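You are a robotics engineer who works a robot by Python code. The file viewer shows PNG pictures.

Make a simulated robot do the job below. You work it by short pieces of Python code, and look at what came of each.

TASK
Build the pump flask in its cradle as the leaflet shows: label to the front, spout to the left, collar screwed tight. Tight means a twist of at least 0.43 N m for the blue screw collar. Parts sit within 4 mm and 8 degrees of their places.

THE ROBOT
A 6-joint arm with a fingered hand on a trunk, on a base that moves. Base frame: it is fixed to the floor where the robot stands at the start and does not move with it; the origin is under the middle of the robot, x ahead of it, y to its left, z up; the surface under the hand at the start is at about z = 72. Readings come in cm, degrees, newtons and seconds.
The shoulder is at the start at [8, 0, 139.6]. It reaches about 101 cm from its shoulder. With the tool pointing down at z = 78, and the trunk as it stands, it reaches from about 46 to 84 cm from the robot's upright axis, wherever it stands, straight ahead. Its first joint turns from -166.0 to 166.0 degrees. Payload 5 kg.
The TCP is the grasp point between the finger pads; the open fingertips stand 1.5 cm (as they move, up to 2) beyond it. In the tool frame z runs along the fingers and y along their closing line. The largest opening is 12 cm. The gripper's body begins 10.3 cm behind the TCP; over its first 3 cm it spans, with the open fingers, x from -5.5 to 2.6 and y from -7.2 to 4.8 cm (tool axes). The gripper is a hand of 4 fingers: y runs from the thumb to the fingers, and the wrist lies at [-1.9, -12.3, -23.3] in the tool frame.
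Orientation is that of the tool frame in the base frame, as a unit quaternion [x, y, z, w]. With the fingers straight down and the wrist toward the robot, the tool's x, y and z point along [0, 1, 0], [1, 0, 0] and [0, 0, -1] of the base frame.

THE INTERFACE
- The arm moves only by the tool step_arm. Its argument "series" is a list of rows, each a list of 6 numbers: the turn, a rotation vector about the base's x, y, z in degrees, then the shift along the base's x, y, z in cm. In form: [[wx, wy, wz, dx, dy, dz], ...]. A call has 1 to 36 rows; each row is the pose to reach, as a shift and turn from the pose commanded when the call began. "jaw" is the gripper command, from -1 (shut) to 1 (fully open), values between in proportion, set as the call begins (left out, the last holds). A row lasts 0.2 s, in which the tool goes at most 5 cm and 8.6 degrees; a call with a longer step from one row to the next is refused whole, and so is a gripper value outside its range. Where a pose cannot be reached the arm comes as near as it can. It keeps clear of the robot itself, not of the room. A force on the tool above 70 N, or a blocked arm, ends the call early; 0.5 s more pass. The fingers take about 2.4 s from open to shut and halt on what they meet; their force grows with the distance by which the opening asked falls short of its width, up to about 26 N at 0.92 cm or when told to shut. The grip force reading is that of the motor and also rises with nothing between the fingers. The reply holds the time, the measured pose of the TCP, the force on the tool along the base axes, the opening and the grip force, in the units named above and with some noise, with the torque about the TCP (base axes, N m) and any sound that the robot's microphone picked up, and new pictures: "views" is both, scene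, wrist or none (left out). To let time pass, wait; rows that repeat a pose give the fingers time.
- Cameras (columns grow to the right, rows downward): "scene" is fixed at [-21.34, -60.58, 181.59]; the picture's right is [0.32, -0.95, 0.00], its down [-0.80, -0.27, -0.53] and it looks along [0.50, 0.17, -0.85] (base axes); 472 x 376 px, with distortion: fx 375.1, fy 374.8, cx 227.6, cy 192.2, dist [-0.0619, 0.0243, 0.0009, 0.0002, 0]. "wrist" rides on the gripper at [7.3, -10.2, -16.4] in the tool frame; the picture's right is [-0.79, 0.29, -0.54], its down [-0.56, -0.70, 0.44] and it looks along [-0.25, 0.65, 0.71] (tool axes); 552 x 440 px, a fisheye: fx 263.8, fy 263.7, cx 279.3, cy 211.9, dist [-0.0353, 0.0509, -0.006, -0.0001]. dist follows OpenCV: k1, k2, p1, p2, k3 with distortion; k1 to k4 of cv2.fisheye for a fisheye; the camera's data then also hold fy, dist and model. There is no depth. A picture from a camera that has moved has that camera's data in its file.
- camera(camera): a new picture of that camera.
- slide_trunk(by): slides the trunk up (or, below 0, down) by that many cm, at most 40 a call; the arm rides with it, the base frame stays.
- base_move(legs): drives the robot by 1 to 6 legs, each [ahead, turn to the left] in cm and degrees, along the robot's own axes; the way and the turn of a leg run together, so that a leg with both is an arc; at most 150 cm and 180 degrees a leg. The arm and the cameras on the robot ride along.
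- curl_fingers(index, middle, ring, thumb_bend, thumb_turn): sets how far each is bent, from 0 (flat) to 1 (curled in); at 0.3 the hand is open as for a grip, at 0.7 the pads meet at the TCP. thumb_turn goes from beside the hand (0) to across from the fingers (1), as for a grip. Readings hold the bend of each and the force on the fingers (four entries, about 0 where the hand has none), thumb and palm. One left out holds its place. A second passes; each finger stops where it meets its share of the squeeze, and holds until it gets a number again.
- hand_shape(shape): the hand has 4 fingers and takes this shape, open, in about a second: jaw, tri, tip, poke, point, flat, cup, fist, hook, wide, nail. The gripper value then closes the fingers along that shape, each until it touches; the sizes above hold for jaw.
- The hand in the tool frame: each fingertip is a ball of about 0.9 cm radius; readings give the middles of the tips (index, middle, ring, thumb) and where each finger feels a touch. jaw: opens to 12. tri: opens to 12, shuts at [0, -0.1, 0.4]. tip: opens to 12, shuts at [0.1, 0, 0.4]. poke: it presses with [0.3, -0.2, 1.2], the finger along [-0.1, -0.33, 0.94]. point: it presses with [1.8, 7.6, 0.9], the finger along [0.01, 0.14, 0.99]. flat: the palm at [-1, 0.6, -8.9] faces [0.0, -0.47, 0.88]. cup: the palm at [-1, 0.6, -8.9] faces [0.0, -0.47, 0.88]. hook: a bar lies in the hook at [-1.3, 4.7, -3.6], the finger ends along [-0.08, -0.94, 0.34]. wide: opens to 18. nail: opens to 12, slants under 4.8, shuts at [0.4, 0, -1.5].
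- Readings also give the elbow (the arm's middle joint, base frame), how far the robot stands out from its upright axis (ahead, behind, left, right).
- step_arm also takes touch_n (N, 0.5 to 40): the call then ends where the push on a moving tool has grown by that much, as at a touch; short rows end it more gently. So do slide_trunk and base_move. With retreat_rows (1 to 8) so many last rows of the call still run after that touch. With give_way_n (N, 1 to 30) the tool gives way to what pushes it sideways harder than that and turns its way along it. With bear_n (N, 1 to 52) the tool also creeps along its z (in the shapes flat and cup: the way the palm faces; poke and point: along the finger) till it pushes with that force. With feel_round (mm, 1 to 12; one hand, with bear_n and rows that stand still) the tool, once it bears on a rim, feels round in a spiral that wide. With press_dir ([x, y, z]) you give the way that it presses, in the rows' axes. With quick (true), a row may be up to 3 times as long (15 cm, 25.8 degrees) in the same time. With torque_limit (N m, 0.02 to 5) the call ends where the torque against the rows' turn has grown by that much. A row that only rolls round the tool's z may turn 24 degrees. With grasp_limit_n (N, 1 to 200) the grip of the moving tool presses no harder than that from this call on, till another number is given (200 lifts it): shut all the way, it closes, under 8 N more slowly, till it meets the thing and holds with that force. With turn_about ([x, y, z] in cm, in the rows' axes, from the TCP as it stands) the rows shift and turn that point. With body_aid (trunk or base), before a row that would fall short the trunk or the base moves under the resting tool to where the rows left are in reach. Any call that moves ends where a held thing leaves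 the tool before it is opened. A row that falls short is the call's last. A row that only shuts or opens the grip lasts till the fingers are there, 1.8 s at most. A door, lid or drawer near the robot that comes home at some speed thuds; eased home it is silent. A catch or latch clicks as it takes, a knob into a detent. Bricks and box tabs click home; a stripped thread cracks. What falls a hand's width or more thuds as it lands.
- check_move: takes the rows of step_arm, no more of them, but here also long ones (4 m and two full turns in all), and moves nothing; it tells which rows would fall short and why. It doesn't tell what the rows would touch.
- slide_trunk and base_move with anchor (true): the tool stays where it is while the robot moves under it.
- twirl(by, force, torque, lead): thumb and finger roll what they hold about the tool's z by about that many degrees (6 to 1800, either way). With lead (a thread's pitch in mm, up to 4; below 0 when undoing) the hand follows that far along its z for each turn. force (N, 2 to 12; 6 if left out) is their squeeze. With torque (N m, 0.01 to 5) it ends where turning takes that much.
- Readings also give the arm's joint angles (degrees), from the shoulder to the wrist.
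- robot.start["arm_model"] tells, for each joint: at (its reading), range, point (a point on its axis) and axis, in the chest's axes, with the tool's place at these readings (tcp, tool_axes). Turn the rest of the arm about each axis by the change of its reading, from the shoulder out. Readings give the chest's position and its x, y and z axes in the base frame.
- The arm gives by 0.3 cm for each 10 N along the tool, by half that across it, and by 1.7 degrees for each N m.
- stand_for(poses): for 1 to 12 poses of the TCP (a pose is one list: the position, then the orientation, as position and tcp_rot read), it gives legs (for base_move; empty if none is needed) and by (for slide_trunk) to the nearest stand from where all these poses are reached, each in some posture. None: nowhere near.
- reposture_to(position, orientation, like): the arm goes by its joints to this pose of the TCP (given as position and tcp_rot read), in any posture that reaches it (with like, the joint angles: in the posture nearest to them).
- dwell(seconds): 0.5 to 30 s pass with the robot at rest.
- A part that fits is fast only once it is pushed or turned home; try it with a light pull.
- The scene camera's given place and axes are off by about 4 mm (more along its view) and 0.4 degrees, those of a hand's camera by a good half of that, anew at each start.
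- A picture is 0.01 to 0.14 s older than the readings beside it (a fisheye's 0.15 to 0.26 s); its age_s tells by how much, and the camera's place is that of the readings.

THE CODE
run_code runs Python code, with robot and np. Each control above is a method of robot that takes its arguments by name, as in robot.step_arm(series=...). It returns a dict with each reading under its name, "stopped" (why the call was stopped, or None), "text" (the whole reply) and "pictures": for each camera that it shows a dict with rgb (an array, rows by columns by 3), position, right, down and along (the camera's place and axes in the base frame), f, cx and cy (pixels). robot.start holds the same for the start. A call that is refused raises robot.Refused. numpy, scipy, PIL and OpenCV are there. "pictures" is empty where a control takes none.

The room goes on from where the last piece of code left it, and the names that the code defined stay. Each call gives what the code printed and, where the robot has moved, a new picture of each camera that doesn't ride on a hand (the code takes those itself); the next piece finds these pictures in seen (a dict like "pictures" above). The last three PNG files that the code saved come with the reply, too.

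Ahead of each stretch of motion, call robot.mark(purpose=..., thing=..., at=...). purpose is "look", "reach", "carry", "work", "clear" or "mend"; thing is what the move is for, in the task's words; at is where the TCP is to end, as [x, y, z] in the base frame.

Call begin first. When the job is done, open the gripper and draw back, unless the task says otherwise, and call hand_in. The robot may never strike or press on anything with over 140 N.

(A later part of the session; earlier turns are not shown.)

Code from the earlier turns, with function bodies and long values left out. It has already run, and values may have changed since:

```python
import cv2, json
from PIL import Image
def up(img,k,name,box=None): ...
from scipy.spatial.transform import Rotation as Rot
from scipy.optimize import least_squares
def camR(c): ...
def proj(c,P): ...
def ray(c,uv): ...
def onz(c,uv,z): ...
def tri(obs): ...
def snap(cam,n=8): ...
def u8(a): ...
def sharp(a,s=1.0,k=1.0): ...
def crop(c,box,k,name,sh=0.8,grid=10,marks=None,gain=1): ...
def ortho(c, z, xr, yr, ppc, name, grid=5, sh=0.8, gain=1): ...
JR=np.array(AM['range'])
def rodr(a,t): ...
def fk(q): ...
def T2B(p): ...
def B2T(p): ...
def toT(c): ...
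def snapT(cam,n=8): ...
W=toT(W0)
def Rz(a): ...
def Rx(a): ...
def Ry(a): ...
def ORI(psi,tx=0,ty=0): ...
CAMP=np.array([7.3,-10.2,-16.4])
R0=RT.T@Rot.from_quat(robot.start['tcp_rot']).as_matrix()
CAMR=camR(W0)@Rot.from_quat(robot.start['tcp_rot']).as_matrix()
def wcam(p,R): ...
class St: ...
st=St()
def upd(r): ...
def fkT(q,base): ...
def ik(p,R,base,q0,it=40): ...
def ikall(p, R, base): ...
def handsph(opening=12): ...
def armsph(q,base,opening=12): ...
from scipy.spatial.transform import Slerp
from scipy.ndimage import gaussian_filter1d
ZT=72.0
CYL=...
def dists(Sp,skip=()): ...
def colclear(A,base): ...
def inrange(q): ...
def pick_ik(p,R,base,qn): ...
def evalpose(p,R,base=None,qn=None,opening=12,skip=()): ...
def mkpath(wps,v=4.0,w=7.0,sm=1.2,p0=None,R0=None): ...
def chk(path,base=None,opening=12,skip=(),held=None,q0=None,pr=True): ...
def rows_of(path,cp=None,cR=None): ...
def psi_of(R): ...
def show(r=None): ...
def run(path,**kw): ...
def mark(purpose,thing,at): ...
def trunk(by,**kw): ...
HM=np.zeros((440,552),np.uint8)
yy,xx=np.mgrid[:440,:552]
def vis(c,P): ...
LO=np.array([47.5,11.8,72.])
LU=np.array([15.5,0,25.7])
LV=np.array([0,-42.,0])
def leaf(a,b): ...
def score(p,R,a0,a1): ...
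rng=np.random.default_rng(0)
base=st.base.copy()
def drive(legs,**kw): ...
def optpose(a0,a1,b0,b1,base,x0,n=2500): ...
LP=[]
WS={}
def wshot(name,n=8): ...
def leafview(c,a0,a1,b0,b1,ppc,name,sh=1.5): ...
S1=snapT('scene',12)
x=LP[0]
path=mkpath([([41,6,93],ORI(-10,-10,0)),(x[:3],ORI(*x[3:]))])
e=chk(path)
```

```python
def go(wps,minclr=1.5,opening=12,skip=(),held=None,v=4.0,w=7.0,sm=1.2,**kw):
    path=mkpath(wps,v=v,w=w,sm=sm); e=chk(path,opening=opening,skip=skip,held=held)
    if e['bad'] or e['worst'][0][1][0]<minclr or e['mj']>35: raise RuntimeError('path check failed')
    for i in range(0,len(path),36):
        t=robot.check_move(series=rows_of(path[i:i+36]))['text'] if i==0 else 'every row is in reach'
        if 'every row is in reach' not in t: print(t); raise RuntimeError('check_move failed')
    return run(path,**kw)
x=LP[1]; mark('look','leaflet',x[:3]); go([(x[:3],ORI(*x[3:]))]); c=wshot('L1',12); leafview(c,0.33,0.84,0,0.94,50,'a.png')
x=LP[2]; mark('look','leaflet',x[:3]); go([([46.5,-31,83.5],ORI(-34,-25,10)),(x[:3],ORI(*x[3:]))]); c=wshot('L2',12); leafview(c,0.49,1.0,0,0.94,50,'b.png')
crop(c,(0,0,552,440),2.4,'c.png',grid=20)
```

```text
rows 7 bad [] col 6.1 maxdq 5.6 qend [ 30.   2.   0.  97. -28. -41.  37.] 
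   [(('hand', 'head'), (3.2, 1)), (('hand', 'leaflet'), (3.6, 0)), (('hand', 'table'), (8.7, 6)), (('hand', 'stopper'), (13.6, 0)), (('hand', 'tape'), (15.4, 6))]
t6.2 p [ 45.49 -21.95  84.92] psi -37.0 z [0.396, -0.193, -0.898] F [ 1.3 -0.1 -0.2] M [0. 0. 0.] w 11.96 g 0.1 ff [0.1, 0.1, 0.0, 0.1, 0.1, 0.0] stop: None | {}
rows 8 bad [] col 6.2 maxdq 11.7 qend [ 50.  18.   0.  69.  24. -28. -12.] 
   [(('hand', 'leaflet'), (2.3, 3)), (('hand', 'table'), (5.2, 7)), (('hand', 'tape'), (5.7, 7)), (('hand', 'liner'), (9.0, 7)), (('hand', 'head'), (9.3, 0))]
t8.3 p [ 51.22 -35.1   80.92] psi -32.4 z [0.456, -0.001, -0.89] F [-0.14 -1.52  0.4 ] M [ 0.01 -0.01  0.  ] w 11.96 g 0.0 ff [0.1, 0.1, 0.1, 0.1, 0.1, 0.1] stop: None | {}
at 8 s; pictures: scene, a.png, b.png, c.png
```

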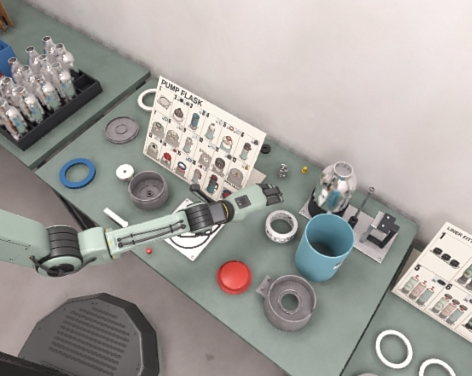

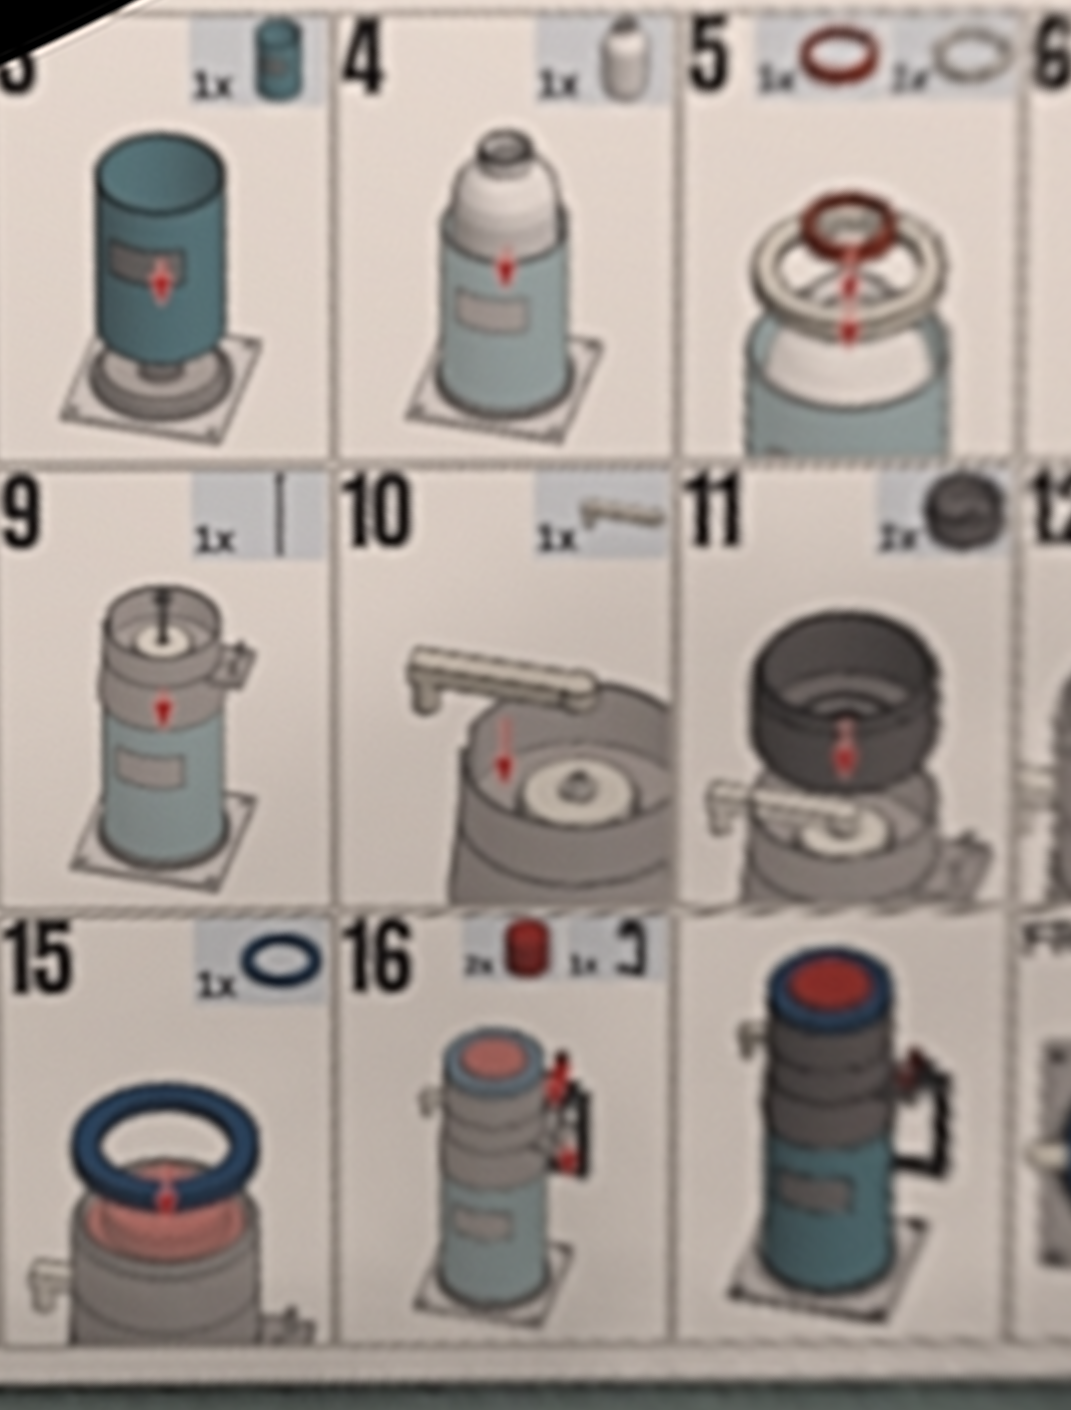

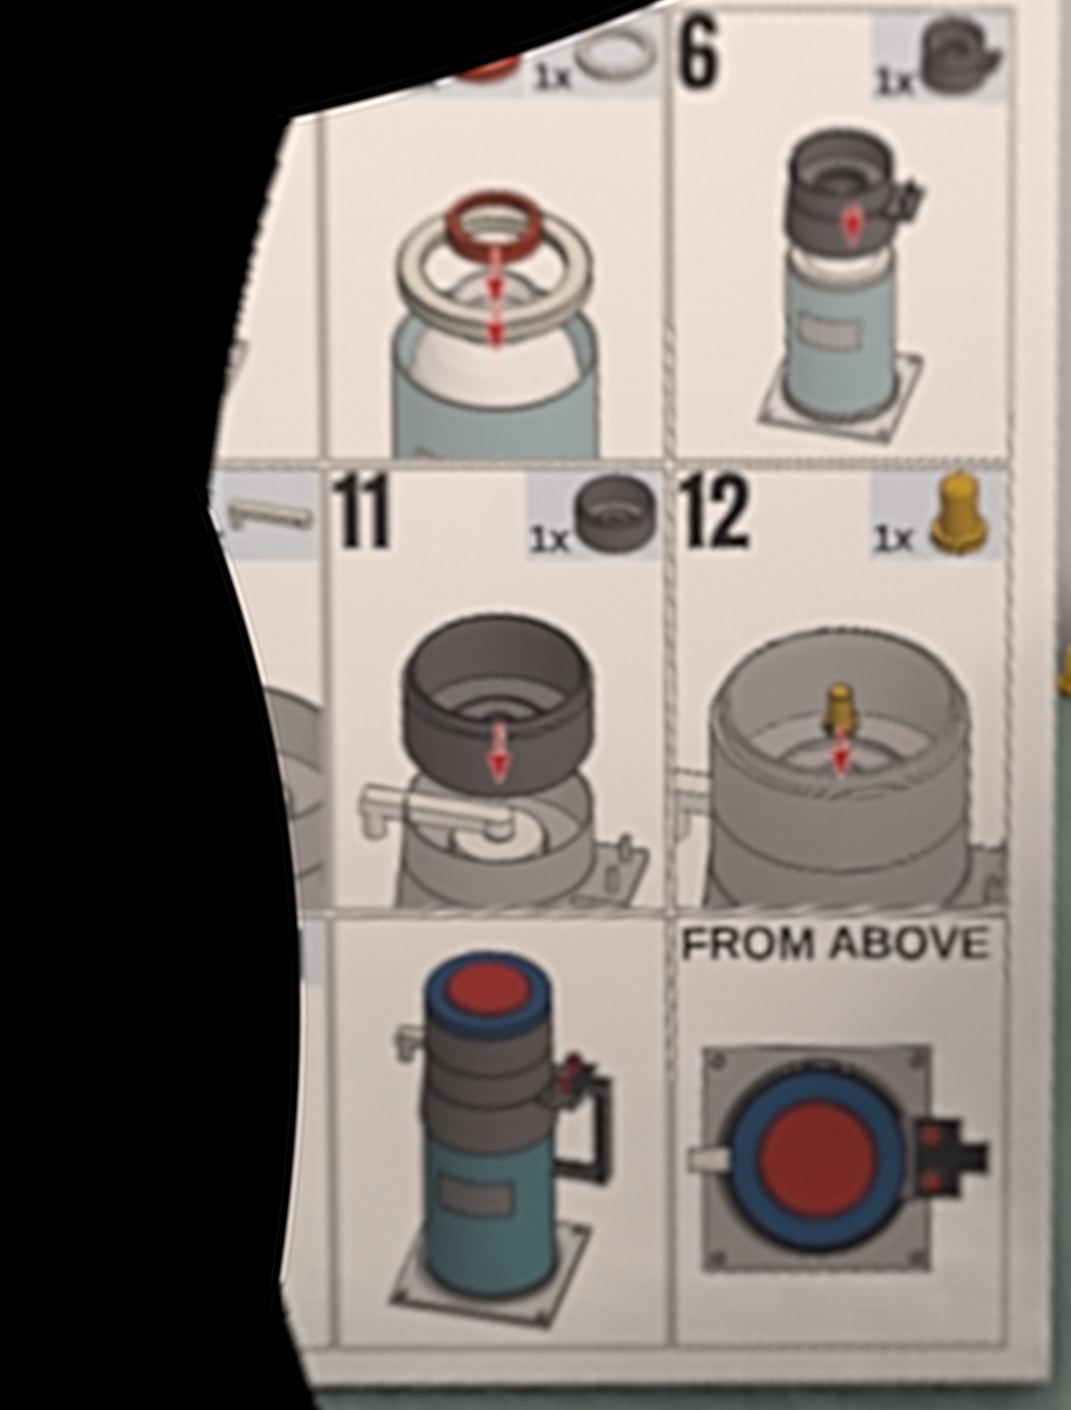

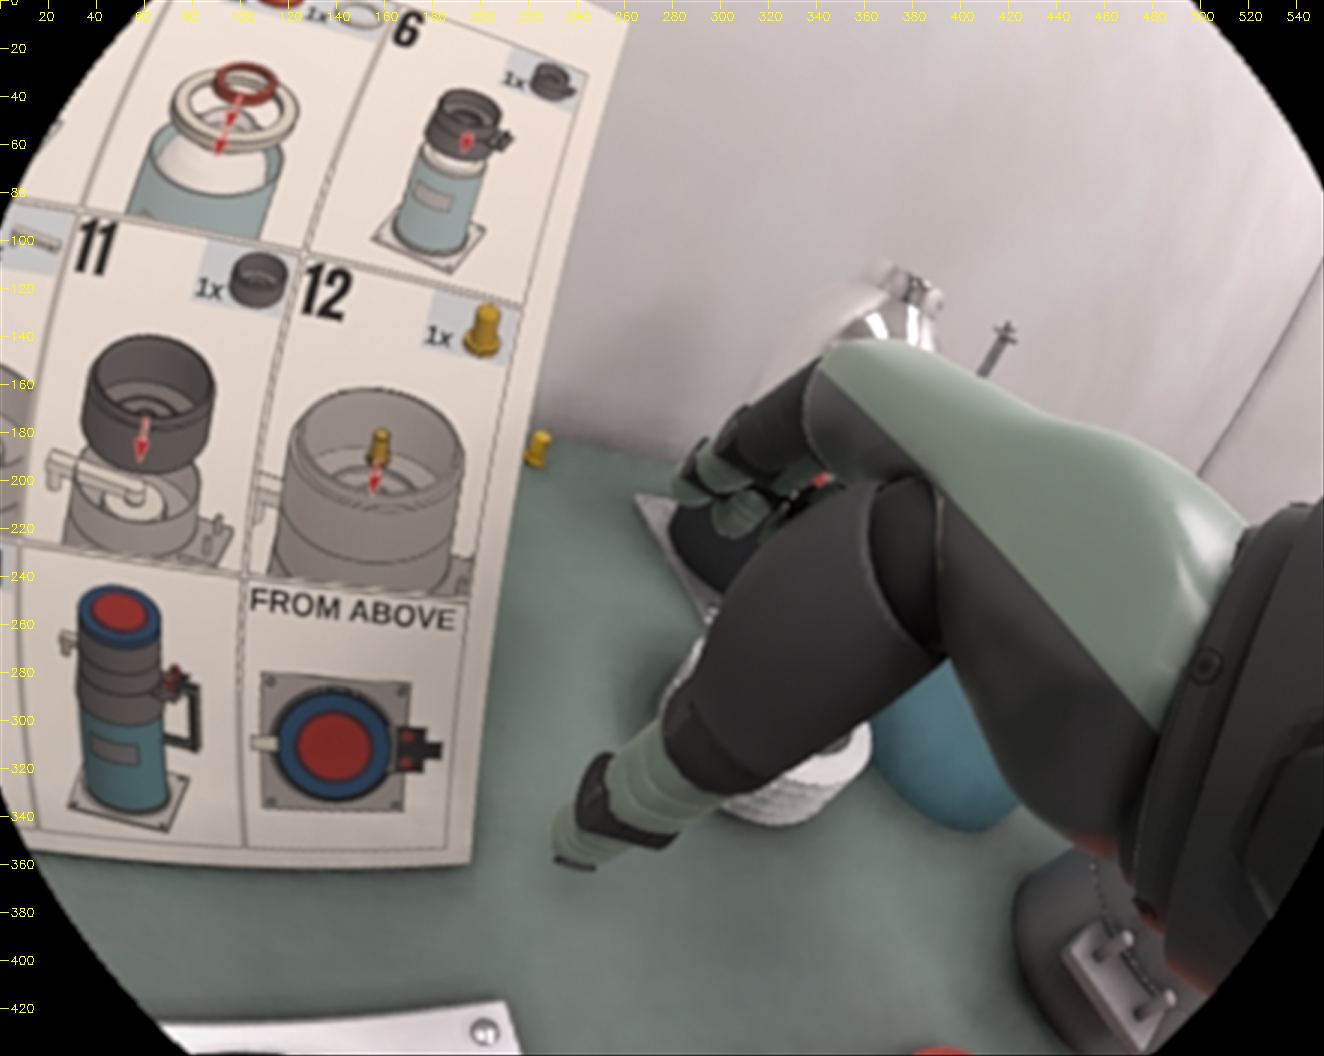

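```python
W['p']=B2T(robot.start['position']);W['R']=R0;WS['w0']=W
for k,c in WS.items():
    print(k,((c['position']-c['p'])@c['R']).round(3).tolist(),np.degrees(Rot.from_matrix((camR(c)@c['R'])@CAMR.T).as_rotvec()).round(3).tolist(), (c['p']-c['cp']) if 'cp' in c else '')
print(st.r['text'])
crop(WS['L1'],(0,0,552,440),2.4,'a.png',grid=20)
crop(WS['L0'],(220,300,460,440),5.5,'b.png',grid=20)
crop(WS['L1'],(100,280,500,440),3.5,'c.png',grid=20)
```

```text
w1 [7.132, -10.2, -16.513] [-0.122, 0.061, -0.074] [0. 0. 0.]
L0 [7.358, -10.147, -16.358] [0.168, -0.107, 0.029] [ 0.01 -0.14 -0.14]
L1 [7.349, -10.249, -16.443] [-0.082, -0.008, 0.002] [ 0.1  -0.01  0.01]
L2 [7.23, -10.153, -16.354] [0.054, 0.019, -0.138] [ 0.23 -0.04 -0.21]
w0 [7.336, -10.22, -16.33] [0.0, -0.0, 0.0] 
clock: 8.3
position: [37.87, -49.21, 80.92]
tcp_rot: [0.906, 0.353, 0.181, 0.149]
ft_force: [-0.6, -1.4, 0.4]
ft_torque: [0.01, -0.01, 0.0]
gripper_width: 11.96
gripper_force: 0.0
shape: jaw
bend: [0.3, 0.3, 0.3, 0.3, 0.97]
finger forces: [0.1, 0.1, 0.1, 0.1, 0.1, 0.1]
fingertips: [[0.74, 6.78, 0.38], [-1.39, 6.92, 0.5], [-3.56, 6.9, 0.1], [-0.01, -6.96, 0.18]]
joint angles: [50.2, 18.5, 0.0, 68.1, 24.5, -27.6, -13.3]
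elbow: [-2.52, -12.83, 102.25]
joints allow a turn about the tool's z of: [0.0, 0.0]
trunk travel left (down, up): [-67.5, 16.5]
robot x, y, heading: [-21.09, -0.22, 0.3]
stands out: [65.1, 29.6, 33.8, 58.2]
chest position: [-21.01, -0.07, 139.52]
chest axes: [[1.0, 0.0, -0.0001], [0.0, 1.0, 0.0], [0.0001, 0.0, 1.0]]
at 8 s; pictures: a.png, b.png, c.png
```

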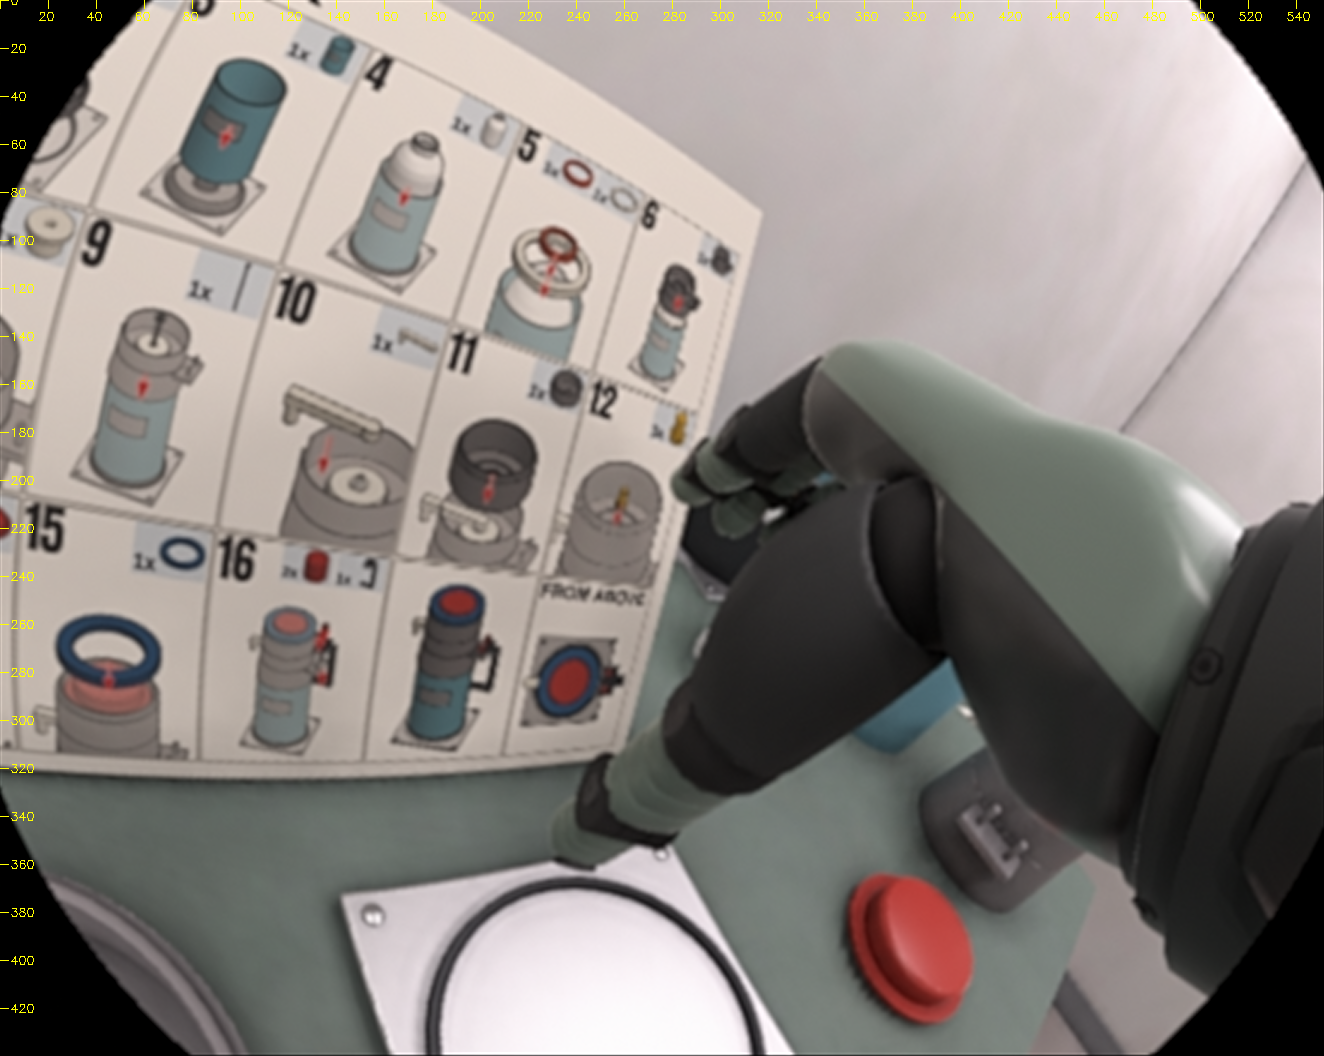

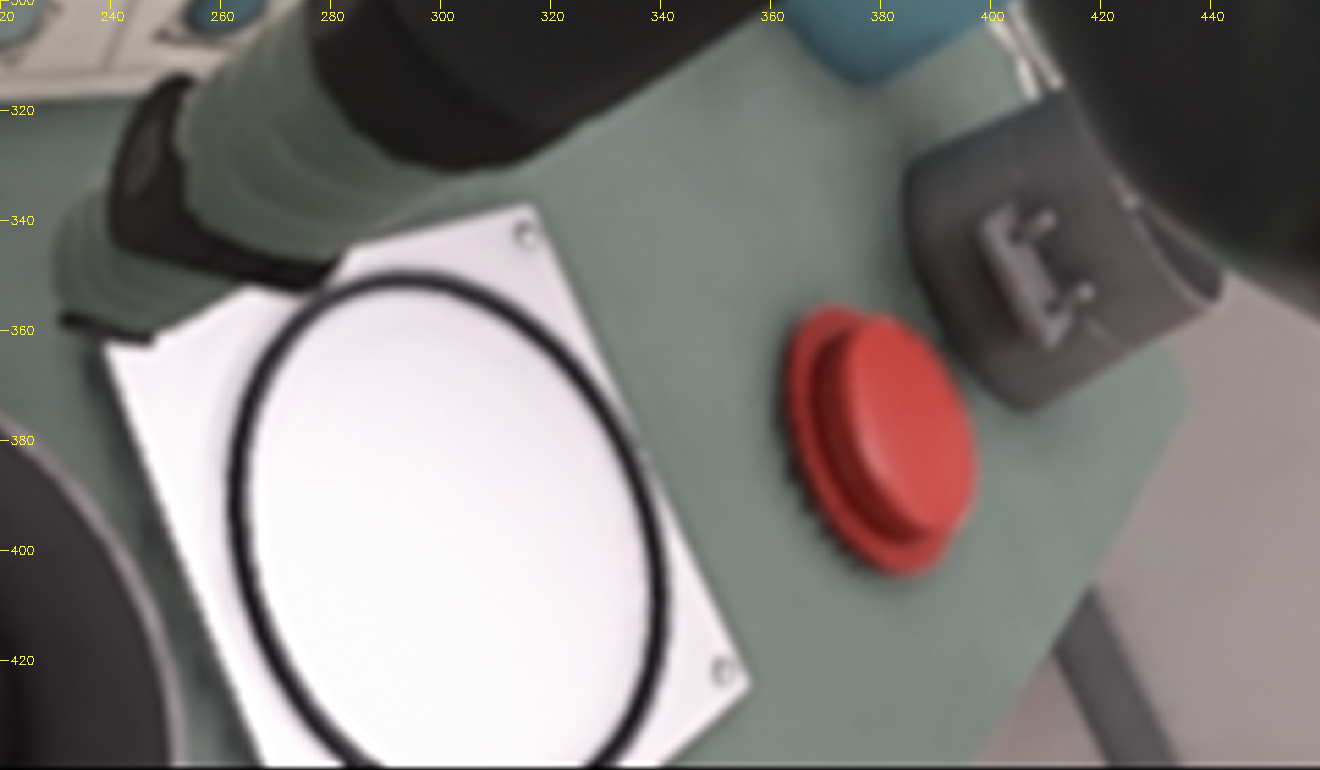

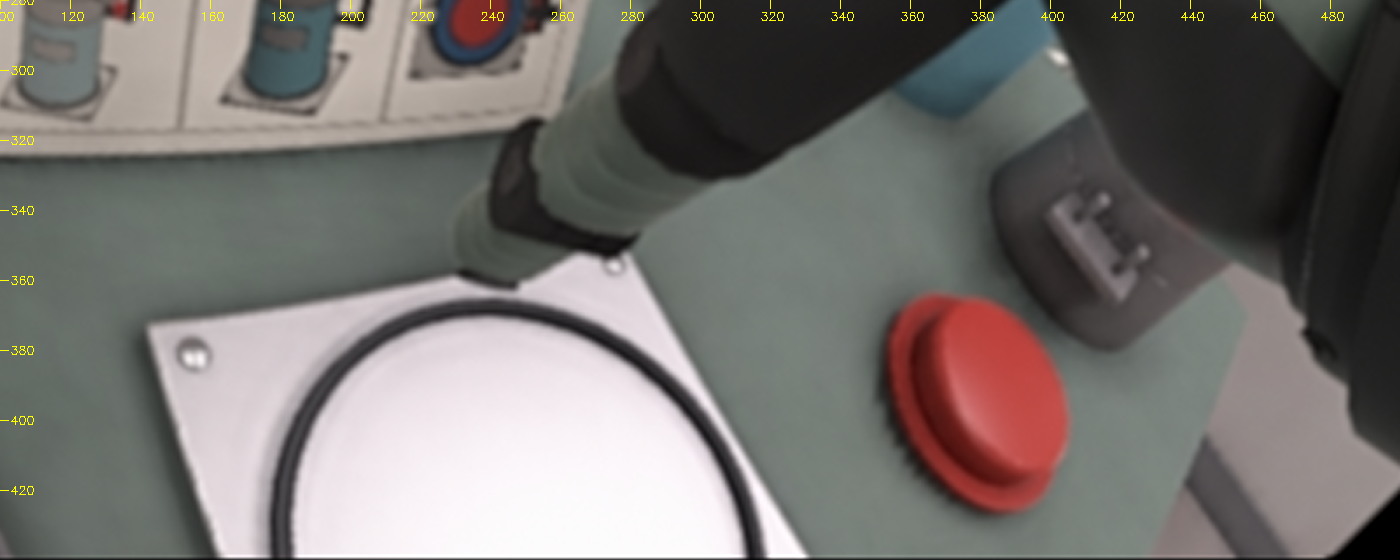

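```python
for k in('w1','L0','L1','L2'):
    c=WS[k]; Rt=camR(c).T@CAMR; pt=c['position']-Rt@CAMP
    print(k,(pt-c['cp']).round(3).tolist(),np.degrees(Rot.from_matrix(Rt@c['cR'].T).as_rotvec()).round(3).tolist(),'| read',(c['p']-c['cp']).round(3).tolist(),np.degrees(Rot.from_matrix(c['R']@c['cR'].T).as_rotvec()).round(3).tolist())
a=ortho(WS['w1'],72.6,(42,60),(17,36),36,None,grid=2); b=ortho(WS['w0'],72.6,(42,60),(17,36),36,None,grid=2)
Image.fromarray(np.hstack([a,b])).save('a.png')
a=ortho(WS['L0'],72.5,(24,45),(-32,-11),22,None,grid=2); b=ortho(WS['L1'],72.5,(24,45),(-32,-11),22,None,grid=2); c=ortho(S1,72.5,(24,45),(-32,-11),22,None,grid=2)
Image.fromarray(np.hstack([a,b,c])).save('b.png')
crop(WS['w1'],(125,205,230,310),10,'c.png',sh=1.5)
```

```text
w1 [0.064, -0.11, 0.112] [0.145, -0.038, 0.041] | read [0.0, 0.0, 0.0] [0.0, 0.0, 0.0]
L0 [0.026, -0.163, -0.17] [-0.009, 0.037, 0.054] | read [0.006, -0.144, -0.139] [0.026, -0.074, 0.218]
L1 [0.094, 0.067, 0.053] [0.101, -0.137, -0.002] | read [0.098, -0.006, 0.011] [0.145, -0.08, -0.042]
L2 [0.25, -0.109, -0.271] [0.075, 0.017, 0.07] | read [0.231, -0.038, -0.213] [-0.056, 0.044, 0.138]
at 8 s; pictures: a.png, b.png, c.png
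```

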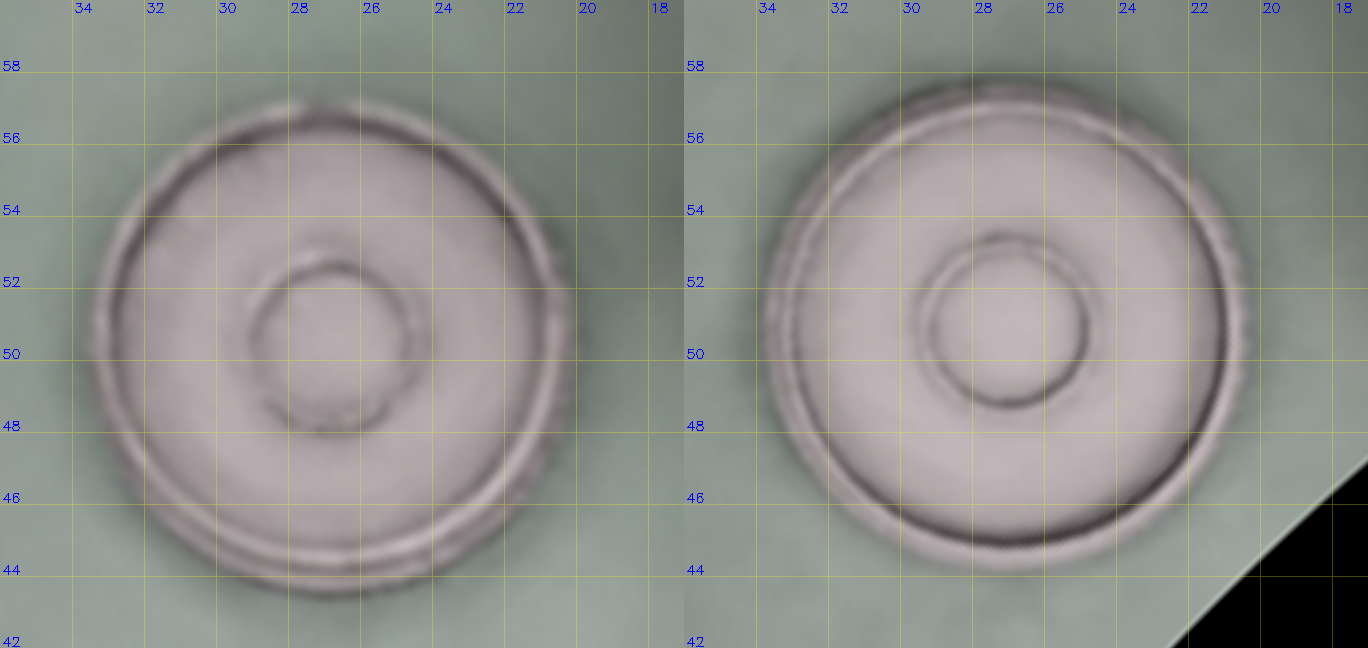

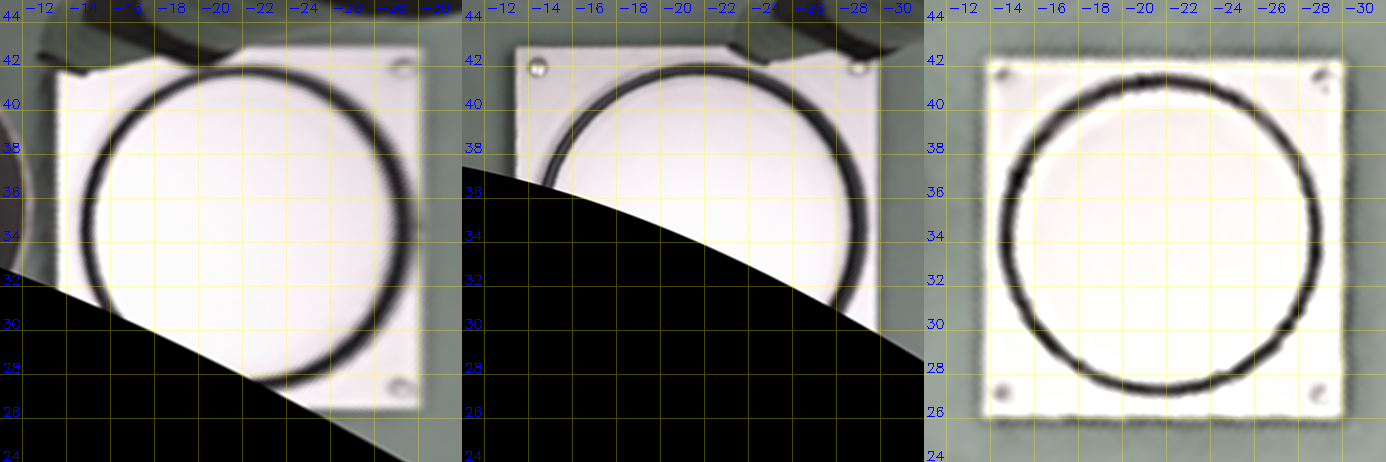

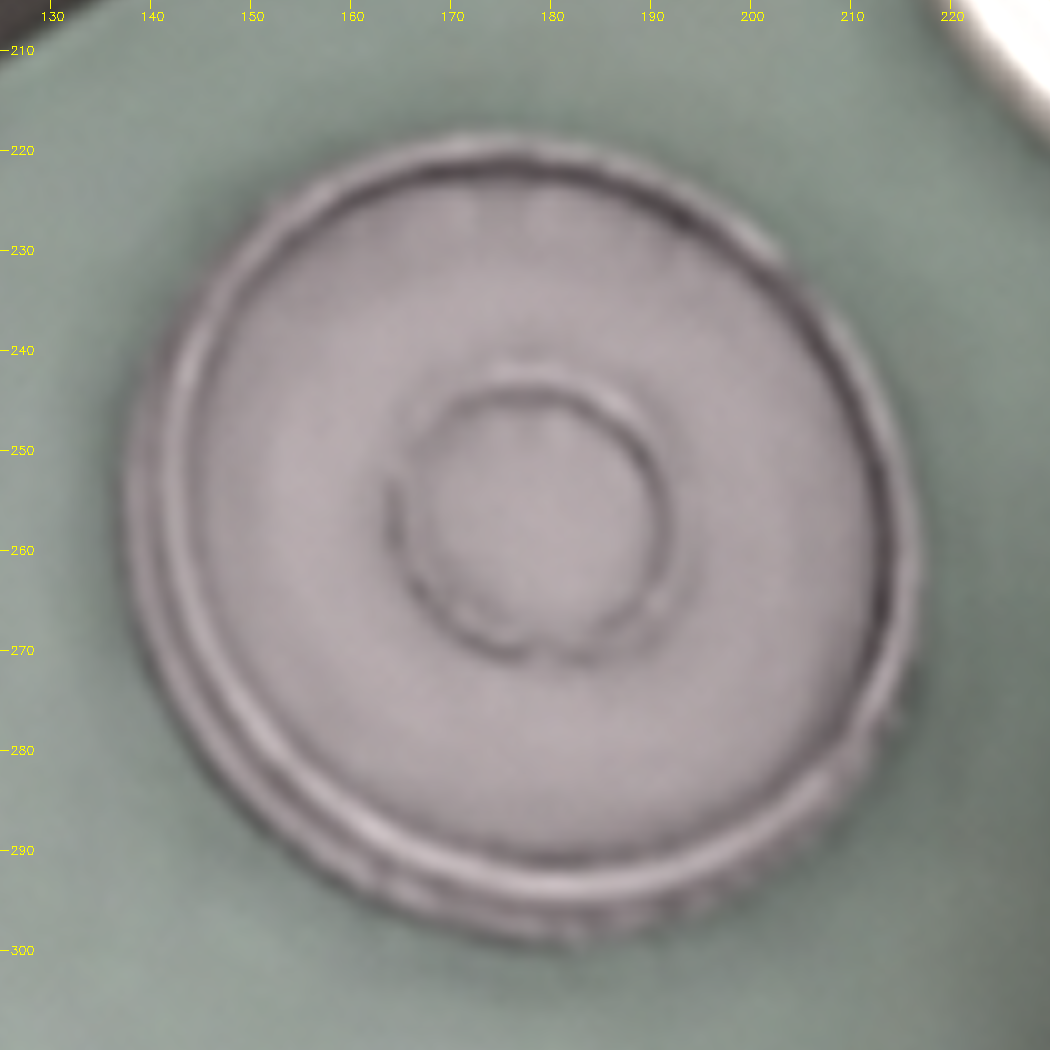

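```python
# nominal mount from the mean of readings
dR=np.mean([Rot.from_matrix((camR(c)@c['R'])@CAMR.T).as_rotvec() for c in WS.values()],0)
CAMR=Rot.from_rotvec(dR).as_matrix()@CAMR
CW=np.zeros(6); CS=np.zeros(6)   # corrections: shift (cm) and turn (deg) in camera axes
def cor(c,x=None):
    if x is None: x=CW if c['model']=='fisheye' else CS
    d=dict(c); M=camR(c); d['position']=c['position']+x[:3]@M
    M2=Rot.from_rotvec(np.radians(x[3:])).as_matrix()@M
    d['right'],d['down'],d['along']=M2; return d
def gray(c): return cv2.cvtColor(c['rgb'].astype(np.float32),cv2.COLOR_RGB2GRAY)
def planewarp(c,O,E1,E2,n1,n2,ppc):
    a,b=np.meshgrid(np.arange(n1)/ppc,np.arange(n2)/ppc); P=O+a[...,None]*E1+b[...,None]*E2
    uv=proj(c,P).astype(np.float32); g=cv2.remap(gray(c),uv[...,0],uv[...,1],cv2.INTER_CUBIC)
    if c['model']=='fisheye': m=vis(c,P.reshape(-1,3)).reshape(n2,n1)
    else: m=np.ones((n2,n1),bool)
    J=np.stack([np.gradient(uv,axis=1),np.gradient(uv,axis=0)],-1)*ppc
    res=np.linalg.svd(J[::8,::8],compute_uv=False)[...,1]
    return g,m,cv2.resize(res,(n1,n2))
E1=LV/42;E2=-LU/np.linalg.norm(LU);O=LO+LU;ppc=20
views={'L0':WS['L0'],'L1':WS['L1'],'L2':WS['L2'],'w1':WS['w1'],'S':S1}
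PW={k:planewarp(c,O,E1,E2,42*ppc,30*ppc,ppc) for k,c in views.items()}
TR=[]
def subpk(Rm):
    _,mx,_,(x,y)=cv2.minMaxLoc(Rm)
    if x in(0,Rm.shape[1]-1) or y in(0,Rm.shape[0]-1): return None
    dx=0.5*(Rm[y,x-1]-Rm[y,x+1])/(Rm[y,x-1]-2*Rm[y,x]+Rm[y,x+1]);dy=0.5*(Rm[y-1,x]-Rm[y+1,x])/(Rm[y-1,x]-2*Rm[y,x]+Rm[y+1,x])
    return x+dx,y+dy,mx
h=26;sr=16
for ref in('L0','L1','L2'):
    g,m,rs=PW[ref]; me=cv2.erode(m.astype(np.uint8),np.ones((2*h+3,2*h+3)),borderValue=0)
    best=np.all([rs>=PW[k][2]*PW[k][1] for k in('L0','L1','L2')],0)
    F=cv2.goodFeaturesToTrack(cv2.GaussianBlur(g,(0,0),3),80,0.02,36,mask=(me*best).astype(np.uint8),blockSize=21)
    for x,y in F[:,0].astype(int):
        if x<h+sr or y<h+sr or x>=42*ppc-h-sr or y>=30*ppc-h-sr: continue
        ob=[(ref,proj(views[ref],O+x/ppc*E1+y/ppc*E2))]
        for k in views:
            if k==ref: continue
            g2,m2,r2=PW[k]
            if not m2[y-h-6:y+h+7,x-h-6:x+h+7].all(): continue
            sg=0.8*ppc*np.sqrt(max(1/r2[y,x]**2-1/rs[y,x]**2,1e-4))
            t=cv2.GaussianBlur(g,(0,0),sg)[y-h:y+h+1,x-h:x+h+1]
            pk=subpk(cv2.matchTemplate(g2[y-h-sr:y+h+sr+1,x-h-sr:x+h+sr+1],t,cv2.TM_CCOEFF_NORMED))
            if pk and pk[2]>0.88: ob.append((k,proj(views[k],O+(x+pk[0]-sr)/ppc*E1+(y+pk[1]-sr)/ppc*E2)))
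        if len(ob)>1: TR.append(ob)
print(len(TR),{k:sum(any(o[0]==k for o in t) for t in TR) for k in views})
def ba_res(x,TR,views,full=False):
    cs={k:cor(c,x[:6] if c['model']=='fisheye' else x[6:12]) for k,c in views.items()}
    A=np.zeros((len(TR),3,3));b=np.zeros((len(TR),3));G={}
    for k in cs:
        ii=[(i,uv) for i,t in enumerate(TR) for kk,uv in t if kk==k]
        if not ii: continue
        I=np.array([a for a,_ in ii]);UV=np.array([a for _,a in ii]);D=ray(cs[k],UV);G[k]=(I,UV)
        wgt=(1/25. if cs[k]['model']=='fisheye' else 1/80.)**2
        M=(np.eye(3)-D[:,:,None]*D[:,None,:])*wgt;np.add.at(A,I,M);np.add.at(b,I,M@cs[k]['position'])
    P=np.linalg.solve(A,b[...,None])[...,0]
    R_={k:(proj(cs[k],P[I])-UV) for k,(I,UV) in G.items()}
    if full: return P,R_
    return np.r_[np.concatenate([r.ravel() for r in R_.values()])/0.25,x[:3]/0.15,x[3:6]/0.2,x[6:9]/0.4,x[9:12]/0.35]
P,R_=ba_res(np.zeros(12),TR,views,True);print({k:np.sqrt((r**2).mean()).round(2) for k,r in R_.items()})
sol=least_squares(ba_res,np.zeros(12),args=(TR,views),loss='soft_l1');print(sol.x.round(3).tolist(),np.sqrt(np.diag(np.linalg.inv(sol.jac.T@sol.jac))).round(3).tolist())
P,R_=ba_res(sol.x,TR,views,True);print({k:np.sqrt((r**2).mean()).round(2) for k,r in R_.items()})
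c0=P.mean(0);_,sv,vt=np.linalg.svd(P-c0);print(c0,vt[2],np.std((P-c0)@vt[2]))
```

```text
94 {'L0': 64, 'L1': 72, 'L2': 34, 'w1': 0, 'S': 58}
{'L0': np.float64(0.26), 'L1': np.float64(0.37), 'L2': np.float64(0.36), 'S': np.float64(1.16)}
[0.04, -0.829, 0.241, 0.735, 0.064, 0.746, 0.637, -0.626, -0.192, -0.186, 0.172, 0.505] [0.106, 0.262, 0.168, 0.086, 0.153, 0.172, 0.508, 0.603, 0.307, 0.257, 0.233, 0.131]
{'L0': np.float64(0.06), 'L1': np.float64(0.08), 'L2': np.float64(0.09), 'S': np.float64(0.14)}
[ 54.67 -10.64  84.24] [-0.86 -0.01  0.51] 0.058419613494334104
at 8 s; pictures: none, as the robot has not moved
```

```python
def campose(c):
    Rt=camR(c).T@CAMR; return c['position']-Rt@CAMP,Rt
print(campose(WS['L2'])[0].round(3).tolist(),st.p.round(3).tolist(),st.q)
upd(robot.dwell(seconds=0.5)); c=wshot('L2b',12); print(campose(c)[0].round(3).tolist(),st.p.round(3).tolist(),st.q, np.degrees(Rot.from_matrix(camR(c)@camR(WS['L2']).T).as_rotvec()).round(3).tolist())
g1=gray(WS['L2'])[100:340,20:220];g2=gray(c)[100:340,20:220]
print(cv2.phaseCorrelate(g1.astype(np.float64),g2.astype(np.float64),cv2.createHanningWindow((200,240),cv2.CV_64F)))
```

```text
[51.243, -35.17, 80.863] [51.223, -35.099, 80.92] [ 50.2  18.5   0.   68.1  24.5 -27.6 -13.3]
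[51.248, -35.174, 80.875] [51.226, -35.109, 80.92] [ 50.2  18.5   0.   68.1  24.5 -27.6 -13.2] [0.006, -0.026, -0.01]
((-0.3592653525092828, -0.10021021024007837), 0.9586956220066396)
at 9 s; pictures: scene
```

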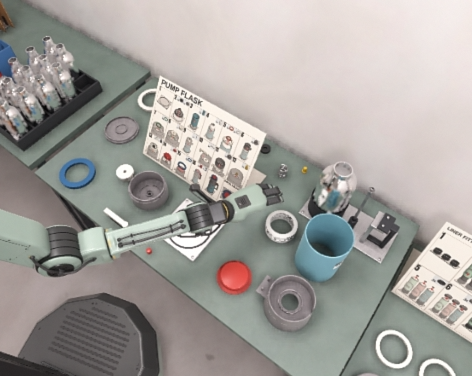

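```python
_mk=mkpath
def mkpath(wps,v=4.0,w=7.0,sm=1.2,p0=None,R0=None,tail=1):
    P=_mk(wps,v,w,sm,p0,R0); return P+[P[-1]]*tail
def shape(s):
    r=upd(robot.hand_shape(shape=s)); show(); print(r['fingertips'],r['bend']); return r
tgt=[50.4,26.6,83]
mark('reach','base plate',tgt)
go([([42,-28,88],ORI(-22,-10,5)),([41,-5,92],ORI(0)),([47,22,89],ORI(20)),(tgt,ORI(20))],minclr=2)
shape('wide')
c=wshot('plate_h'); crop(c,(0,0,552,440),2.4,'a.png',grid=20)
```

```text
rows 23 bad [] col 6.4 maxdq 9.6 qend [ -7.  29.   0.  68.  -4. -60.   6.] 
   [(('hand', 'leaflet'), (3.3, 15)), (('hand', 'table'), (5.6, 0)), (('hand', 'tape'), (6.0, 0)), (('hand', 'plate'), (8.4, 21)), (('hand', 'liner'), (9.4, 0))]
t13.6 p [50.53 26.65 82.81] psi 20.4 z [-0.004, -0.003, -1.0] F [ 0.57 -0.13  0.6 ] M [ 0.02  0.03 -0.01] w 11.97 g 0.0 ff [0.0, 0.0, 0.0, 0.0, 0.0, 0.0] stop: None | {}
t14.5 p [50.54 26.64 82.8 ] psi 20.4 z [-0.001, -0.002, -1.0] F [-0.57 -0.19  0.9 ] M [-0.01 -0.   -0.02] w 17.0 g 0.0 ff [0.1, 0.1, 0.0, 0.1, 0.0, 0.0] stop: None | {}
[[0.81, 9.64, -1.6], [-1.34, 9.46, -1.56], [-3.56, 9.71, -1.97], [-0.02, -9.96, -1.73]] [0.15, 0.18, 0.14, 0.0, 1.0]
at 15 s; pictures: scene, a.png
```

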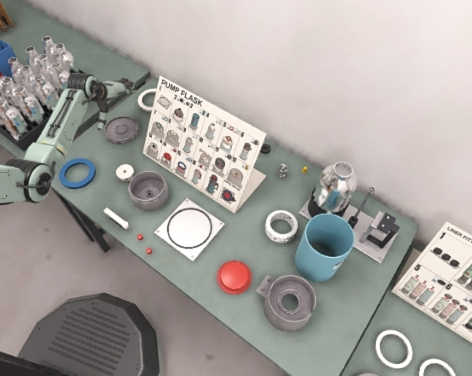

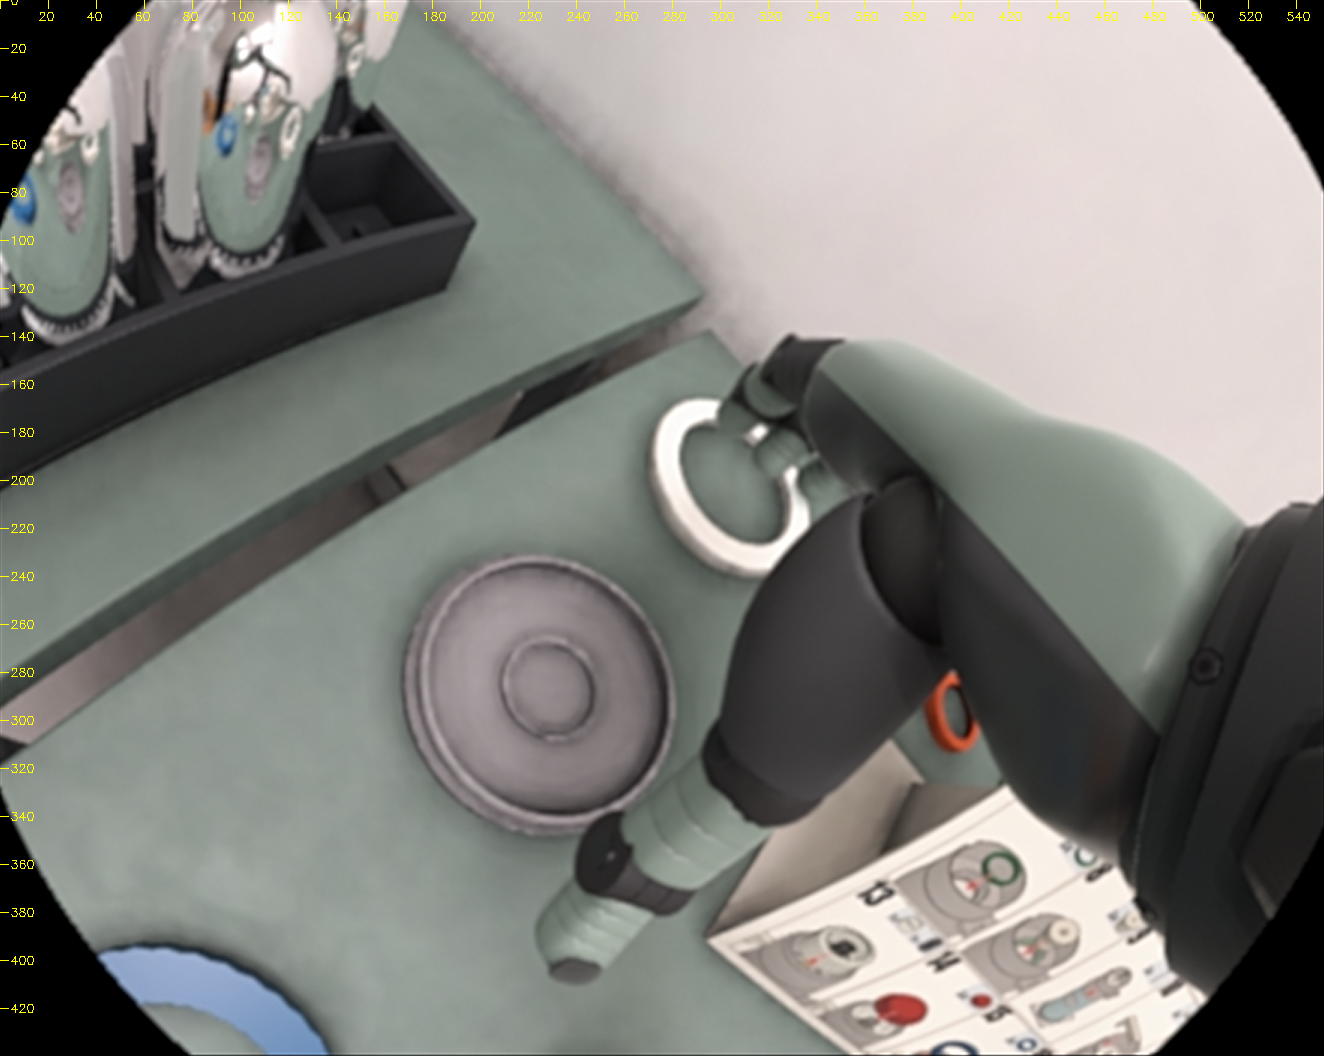

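```python
from scipy.ndimage import map_coordinates
def circ(x,a=None,Rm=None):
    a=np.radians(np.arange(0,360,4.) if a is None else np.asarray(a,float))
    Q=np.stack([x[3]*np.cos(a),x[3]*np.sin(a),0*a],-1)
    if Rm is not None: Q=Q@Rm.T
    return Q+np.asarray(x[:3],float)
def chan(c,ch):
    I=c['rgb'].astype(np.float32)
    if ch is None: return I.mean(2)
    return I@np.array(ch,np.float32)
def edges(c,x,kind='e+',arc=(0,360),sr=3.0,ch=None,step=4,thr=1.5,Rm=None,mask=None):
    arcs=[arc] if np.ndim(arc)==1 else arc
    a=np.concatenate([np.arange(p,q,step) for p,q in arcs]).astype(float); cc=cor(c)
    uv=proj(cc,circ(x,a,Rm)); t=proj(cc,circ(x,a+0.5,Rm))-uv; t/=np.linalg.norm(t,axis=1)[:,None]
    n=np.stack([t[:,1],-t[:,0]],-1); o=proj(cc,circ(np.r_[x[:3],x[3]*1.01],a,Rm))-uv; n*=np.sign((n*o).sum(1))[:,None]
    G=chan(c,ch); s=np.arange(-sr-2,sr+2.01,0.125); out=[]
    for p,nn,tt in zip(uv,n,t):
        if not(2<p[0]<G.shape[1]-3 and 2<p[1]<G.shape[0]-3): continue
        if mask is not None and mask[int(p[1]),int(p[0])]: continue
        pts=p+s[:,None,None]*nn+np.array([-1,0,1.])[None,:,None]*tt*0.7
        x0,y0=max(int(p[0]-sr-8),0),max(int(p[1]-sr-8),0); sub=G[y0:int(p[1]+sr+9),x0:int(p[0]+sr+9)]
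        pr=map_coordinates(sub,[pts[...,1]-y0,pts[...,0]-x0],order=3,mode='nearest').mean(1)
        f=gaussian_filter1d(pr,4,order=1)*8 if kind[0]=='e' else -gaussian_filter1d(pr,6,order=2)*64
        f=abs(f) if len(kind)==1 else (f if kind[1]=='+' else -f)
        m=abs(s)<=sr; i=np.argmax(np.where(m,f,-1e9))
        if f[i]>thr and f[i]>=f[i-1] and f[i]>=f[i+1]: out.append(p+s[i]*nn)
    return np.array(out).reshape(-1,2)
def cres(cc,x,uv,Rm=None):
    # pixel distance of points to the projected circle
    if len(uv)==0: return np.zeros(0)
    Rm=np.eye(3) if Rm is None else Rm
    a=np.arange(0,360,1.5); Q=proj(cc,circ(x,a,Rm)); i=np.argmin(((uv[:,None]-Q[None])**2).sum(-1),1)
    t=Q[(i+1)%len(a)]-Q[i-1]; t/=np.linalg.norm(t,axis=1)[:,None]; d=uv-Q[i]
    return d[:,0]*t[:,1]-d[:,1]*t[:,0]
def fitc(specs,x0,fix=(),it=3,sr=3.0,Rm=None,pr=True):
    # specs: (camera, kind, arc, {opts})
    x=np.array(x0,float); fr=[i for i in range(4) if i not in fix]
    for k in range(it):
        E=[(sp[0],edges(sp[0],x,sp[1],sp[2],sr=sr if k==0 else max(1.5,sr/2),Rm=Rm,**(sp[3] if len(sp)>3 else {}))) for sp in specs]
        def f(y):
            z=x.copy();z[fr]=y; return np.concatenate([cres(cor(c),z,uv,Rm) for c,uv in E])
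        s_=least_squares(f,x[fr],loss='cauchy',f_scale=0.3); x[fr]=s_.x
    if pr: print('circle',x.round(3).tolist(),[(len(uv),round(float(np.median(abs(cres(cor(c),x,uv,Rm)))),2) if len(uv) else None) for c,uv in E])
    return x,E
def view(cs,P,rad,name,marks=(),size=650,pts=(),sh=1.0,gain=1,cols=None):
    ims=[]
    for c in cs:
        cc=cor(c); uv=proj(cc,np.asarray(P,float)); hw=max(8,int(rad/np.linalg.norm(P-cc['position'])*c['f']*1.15))
        box=(int(uv[0])-hw,int(uv[1])-hw,int(uv[0])+hw,int(uv[1])+hw); k=size/(2*hw)
        o=crop(cc,box,k,None,marks=marks,sh=sh,gain=gain,grid=10 if hw<60 else 20)
        for c2,E in pts:
            if c2 is c:
                for p in E: cv2.circle(o,(int(round((p[0]-box[0])*k)),int(round((p[1]-box[1])*k))),1,(0,255,0),-1)
        ims.append(cv2.resize(o,(size,size)))
    cols=cols or min(2,len(ims))
    while len(ims)%cols: ims.append(np.zeros_like(ims[0]))
    Image.fromarray(np.vstack([np.hstack(ims[i:i+cols]) for i in range(0,len(ims),cols)])).save(name)
for k,x0 in(('w0',[51.2,27,73.3,6.15]),('w1',[50.5,27,73.3,6.15]),('plate_h',[50.5,26.9,73.3,6.15])):
    fitc([(WS[k],'r+',(0,360))],x0,fix=(2,),sr=4)
fitc([(S1,'r+',(0,360))],[50.4,26.2,73.3,6.15],fix=(2,),sr=2)
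xp,E=fitc([(WS[k],'r+',(0,360)) for k in('w0','w1','plate_h')],[50.7,27,73.3,6.15])
view([WS['w0'],WS['w1'],WS['plate_h'],S1],xp[:3],7,'a.png',marks=[circ(xp)],pts=E)
view([WS['plate_h']],xp[:3],7,'b.png',size=1100,sh=2)
```

```text
circle [50.888, 26.989, 73.3, 6.103] [(90, 0.0)]
circle [50.513, 26.822, 73.3, 6.166] [(90, 0.12)]
circle [51.099, 26.884, 73.3, 6.164] [(90, 0.11)]
circle [50.994, 26.711, 73.3, 6.089] [(86, 0.12)]
circle [50.82, 26.933, 72.565, 6.235] [(90, 0.13), (90, 0.25), (22, 1.07)]
at 15 s; pictures: a.png, b.png
```

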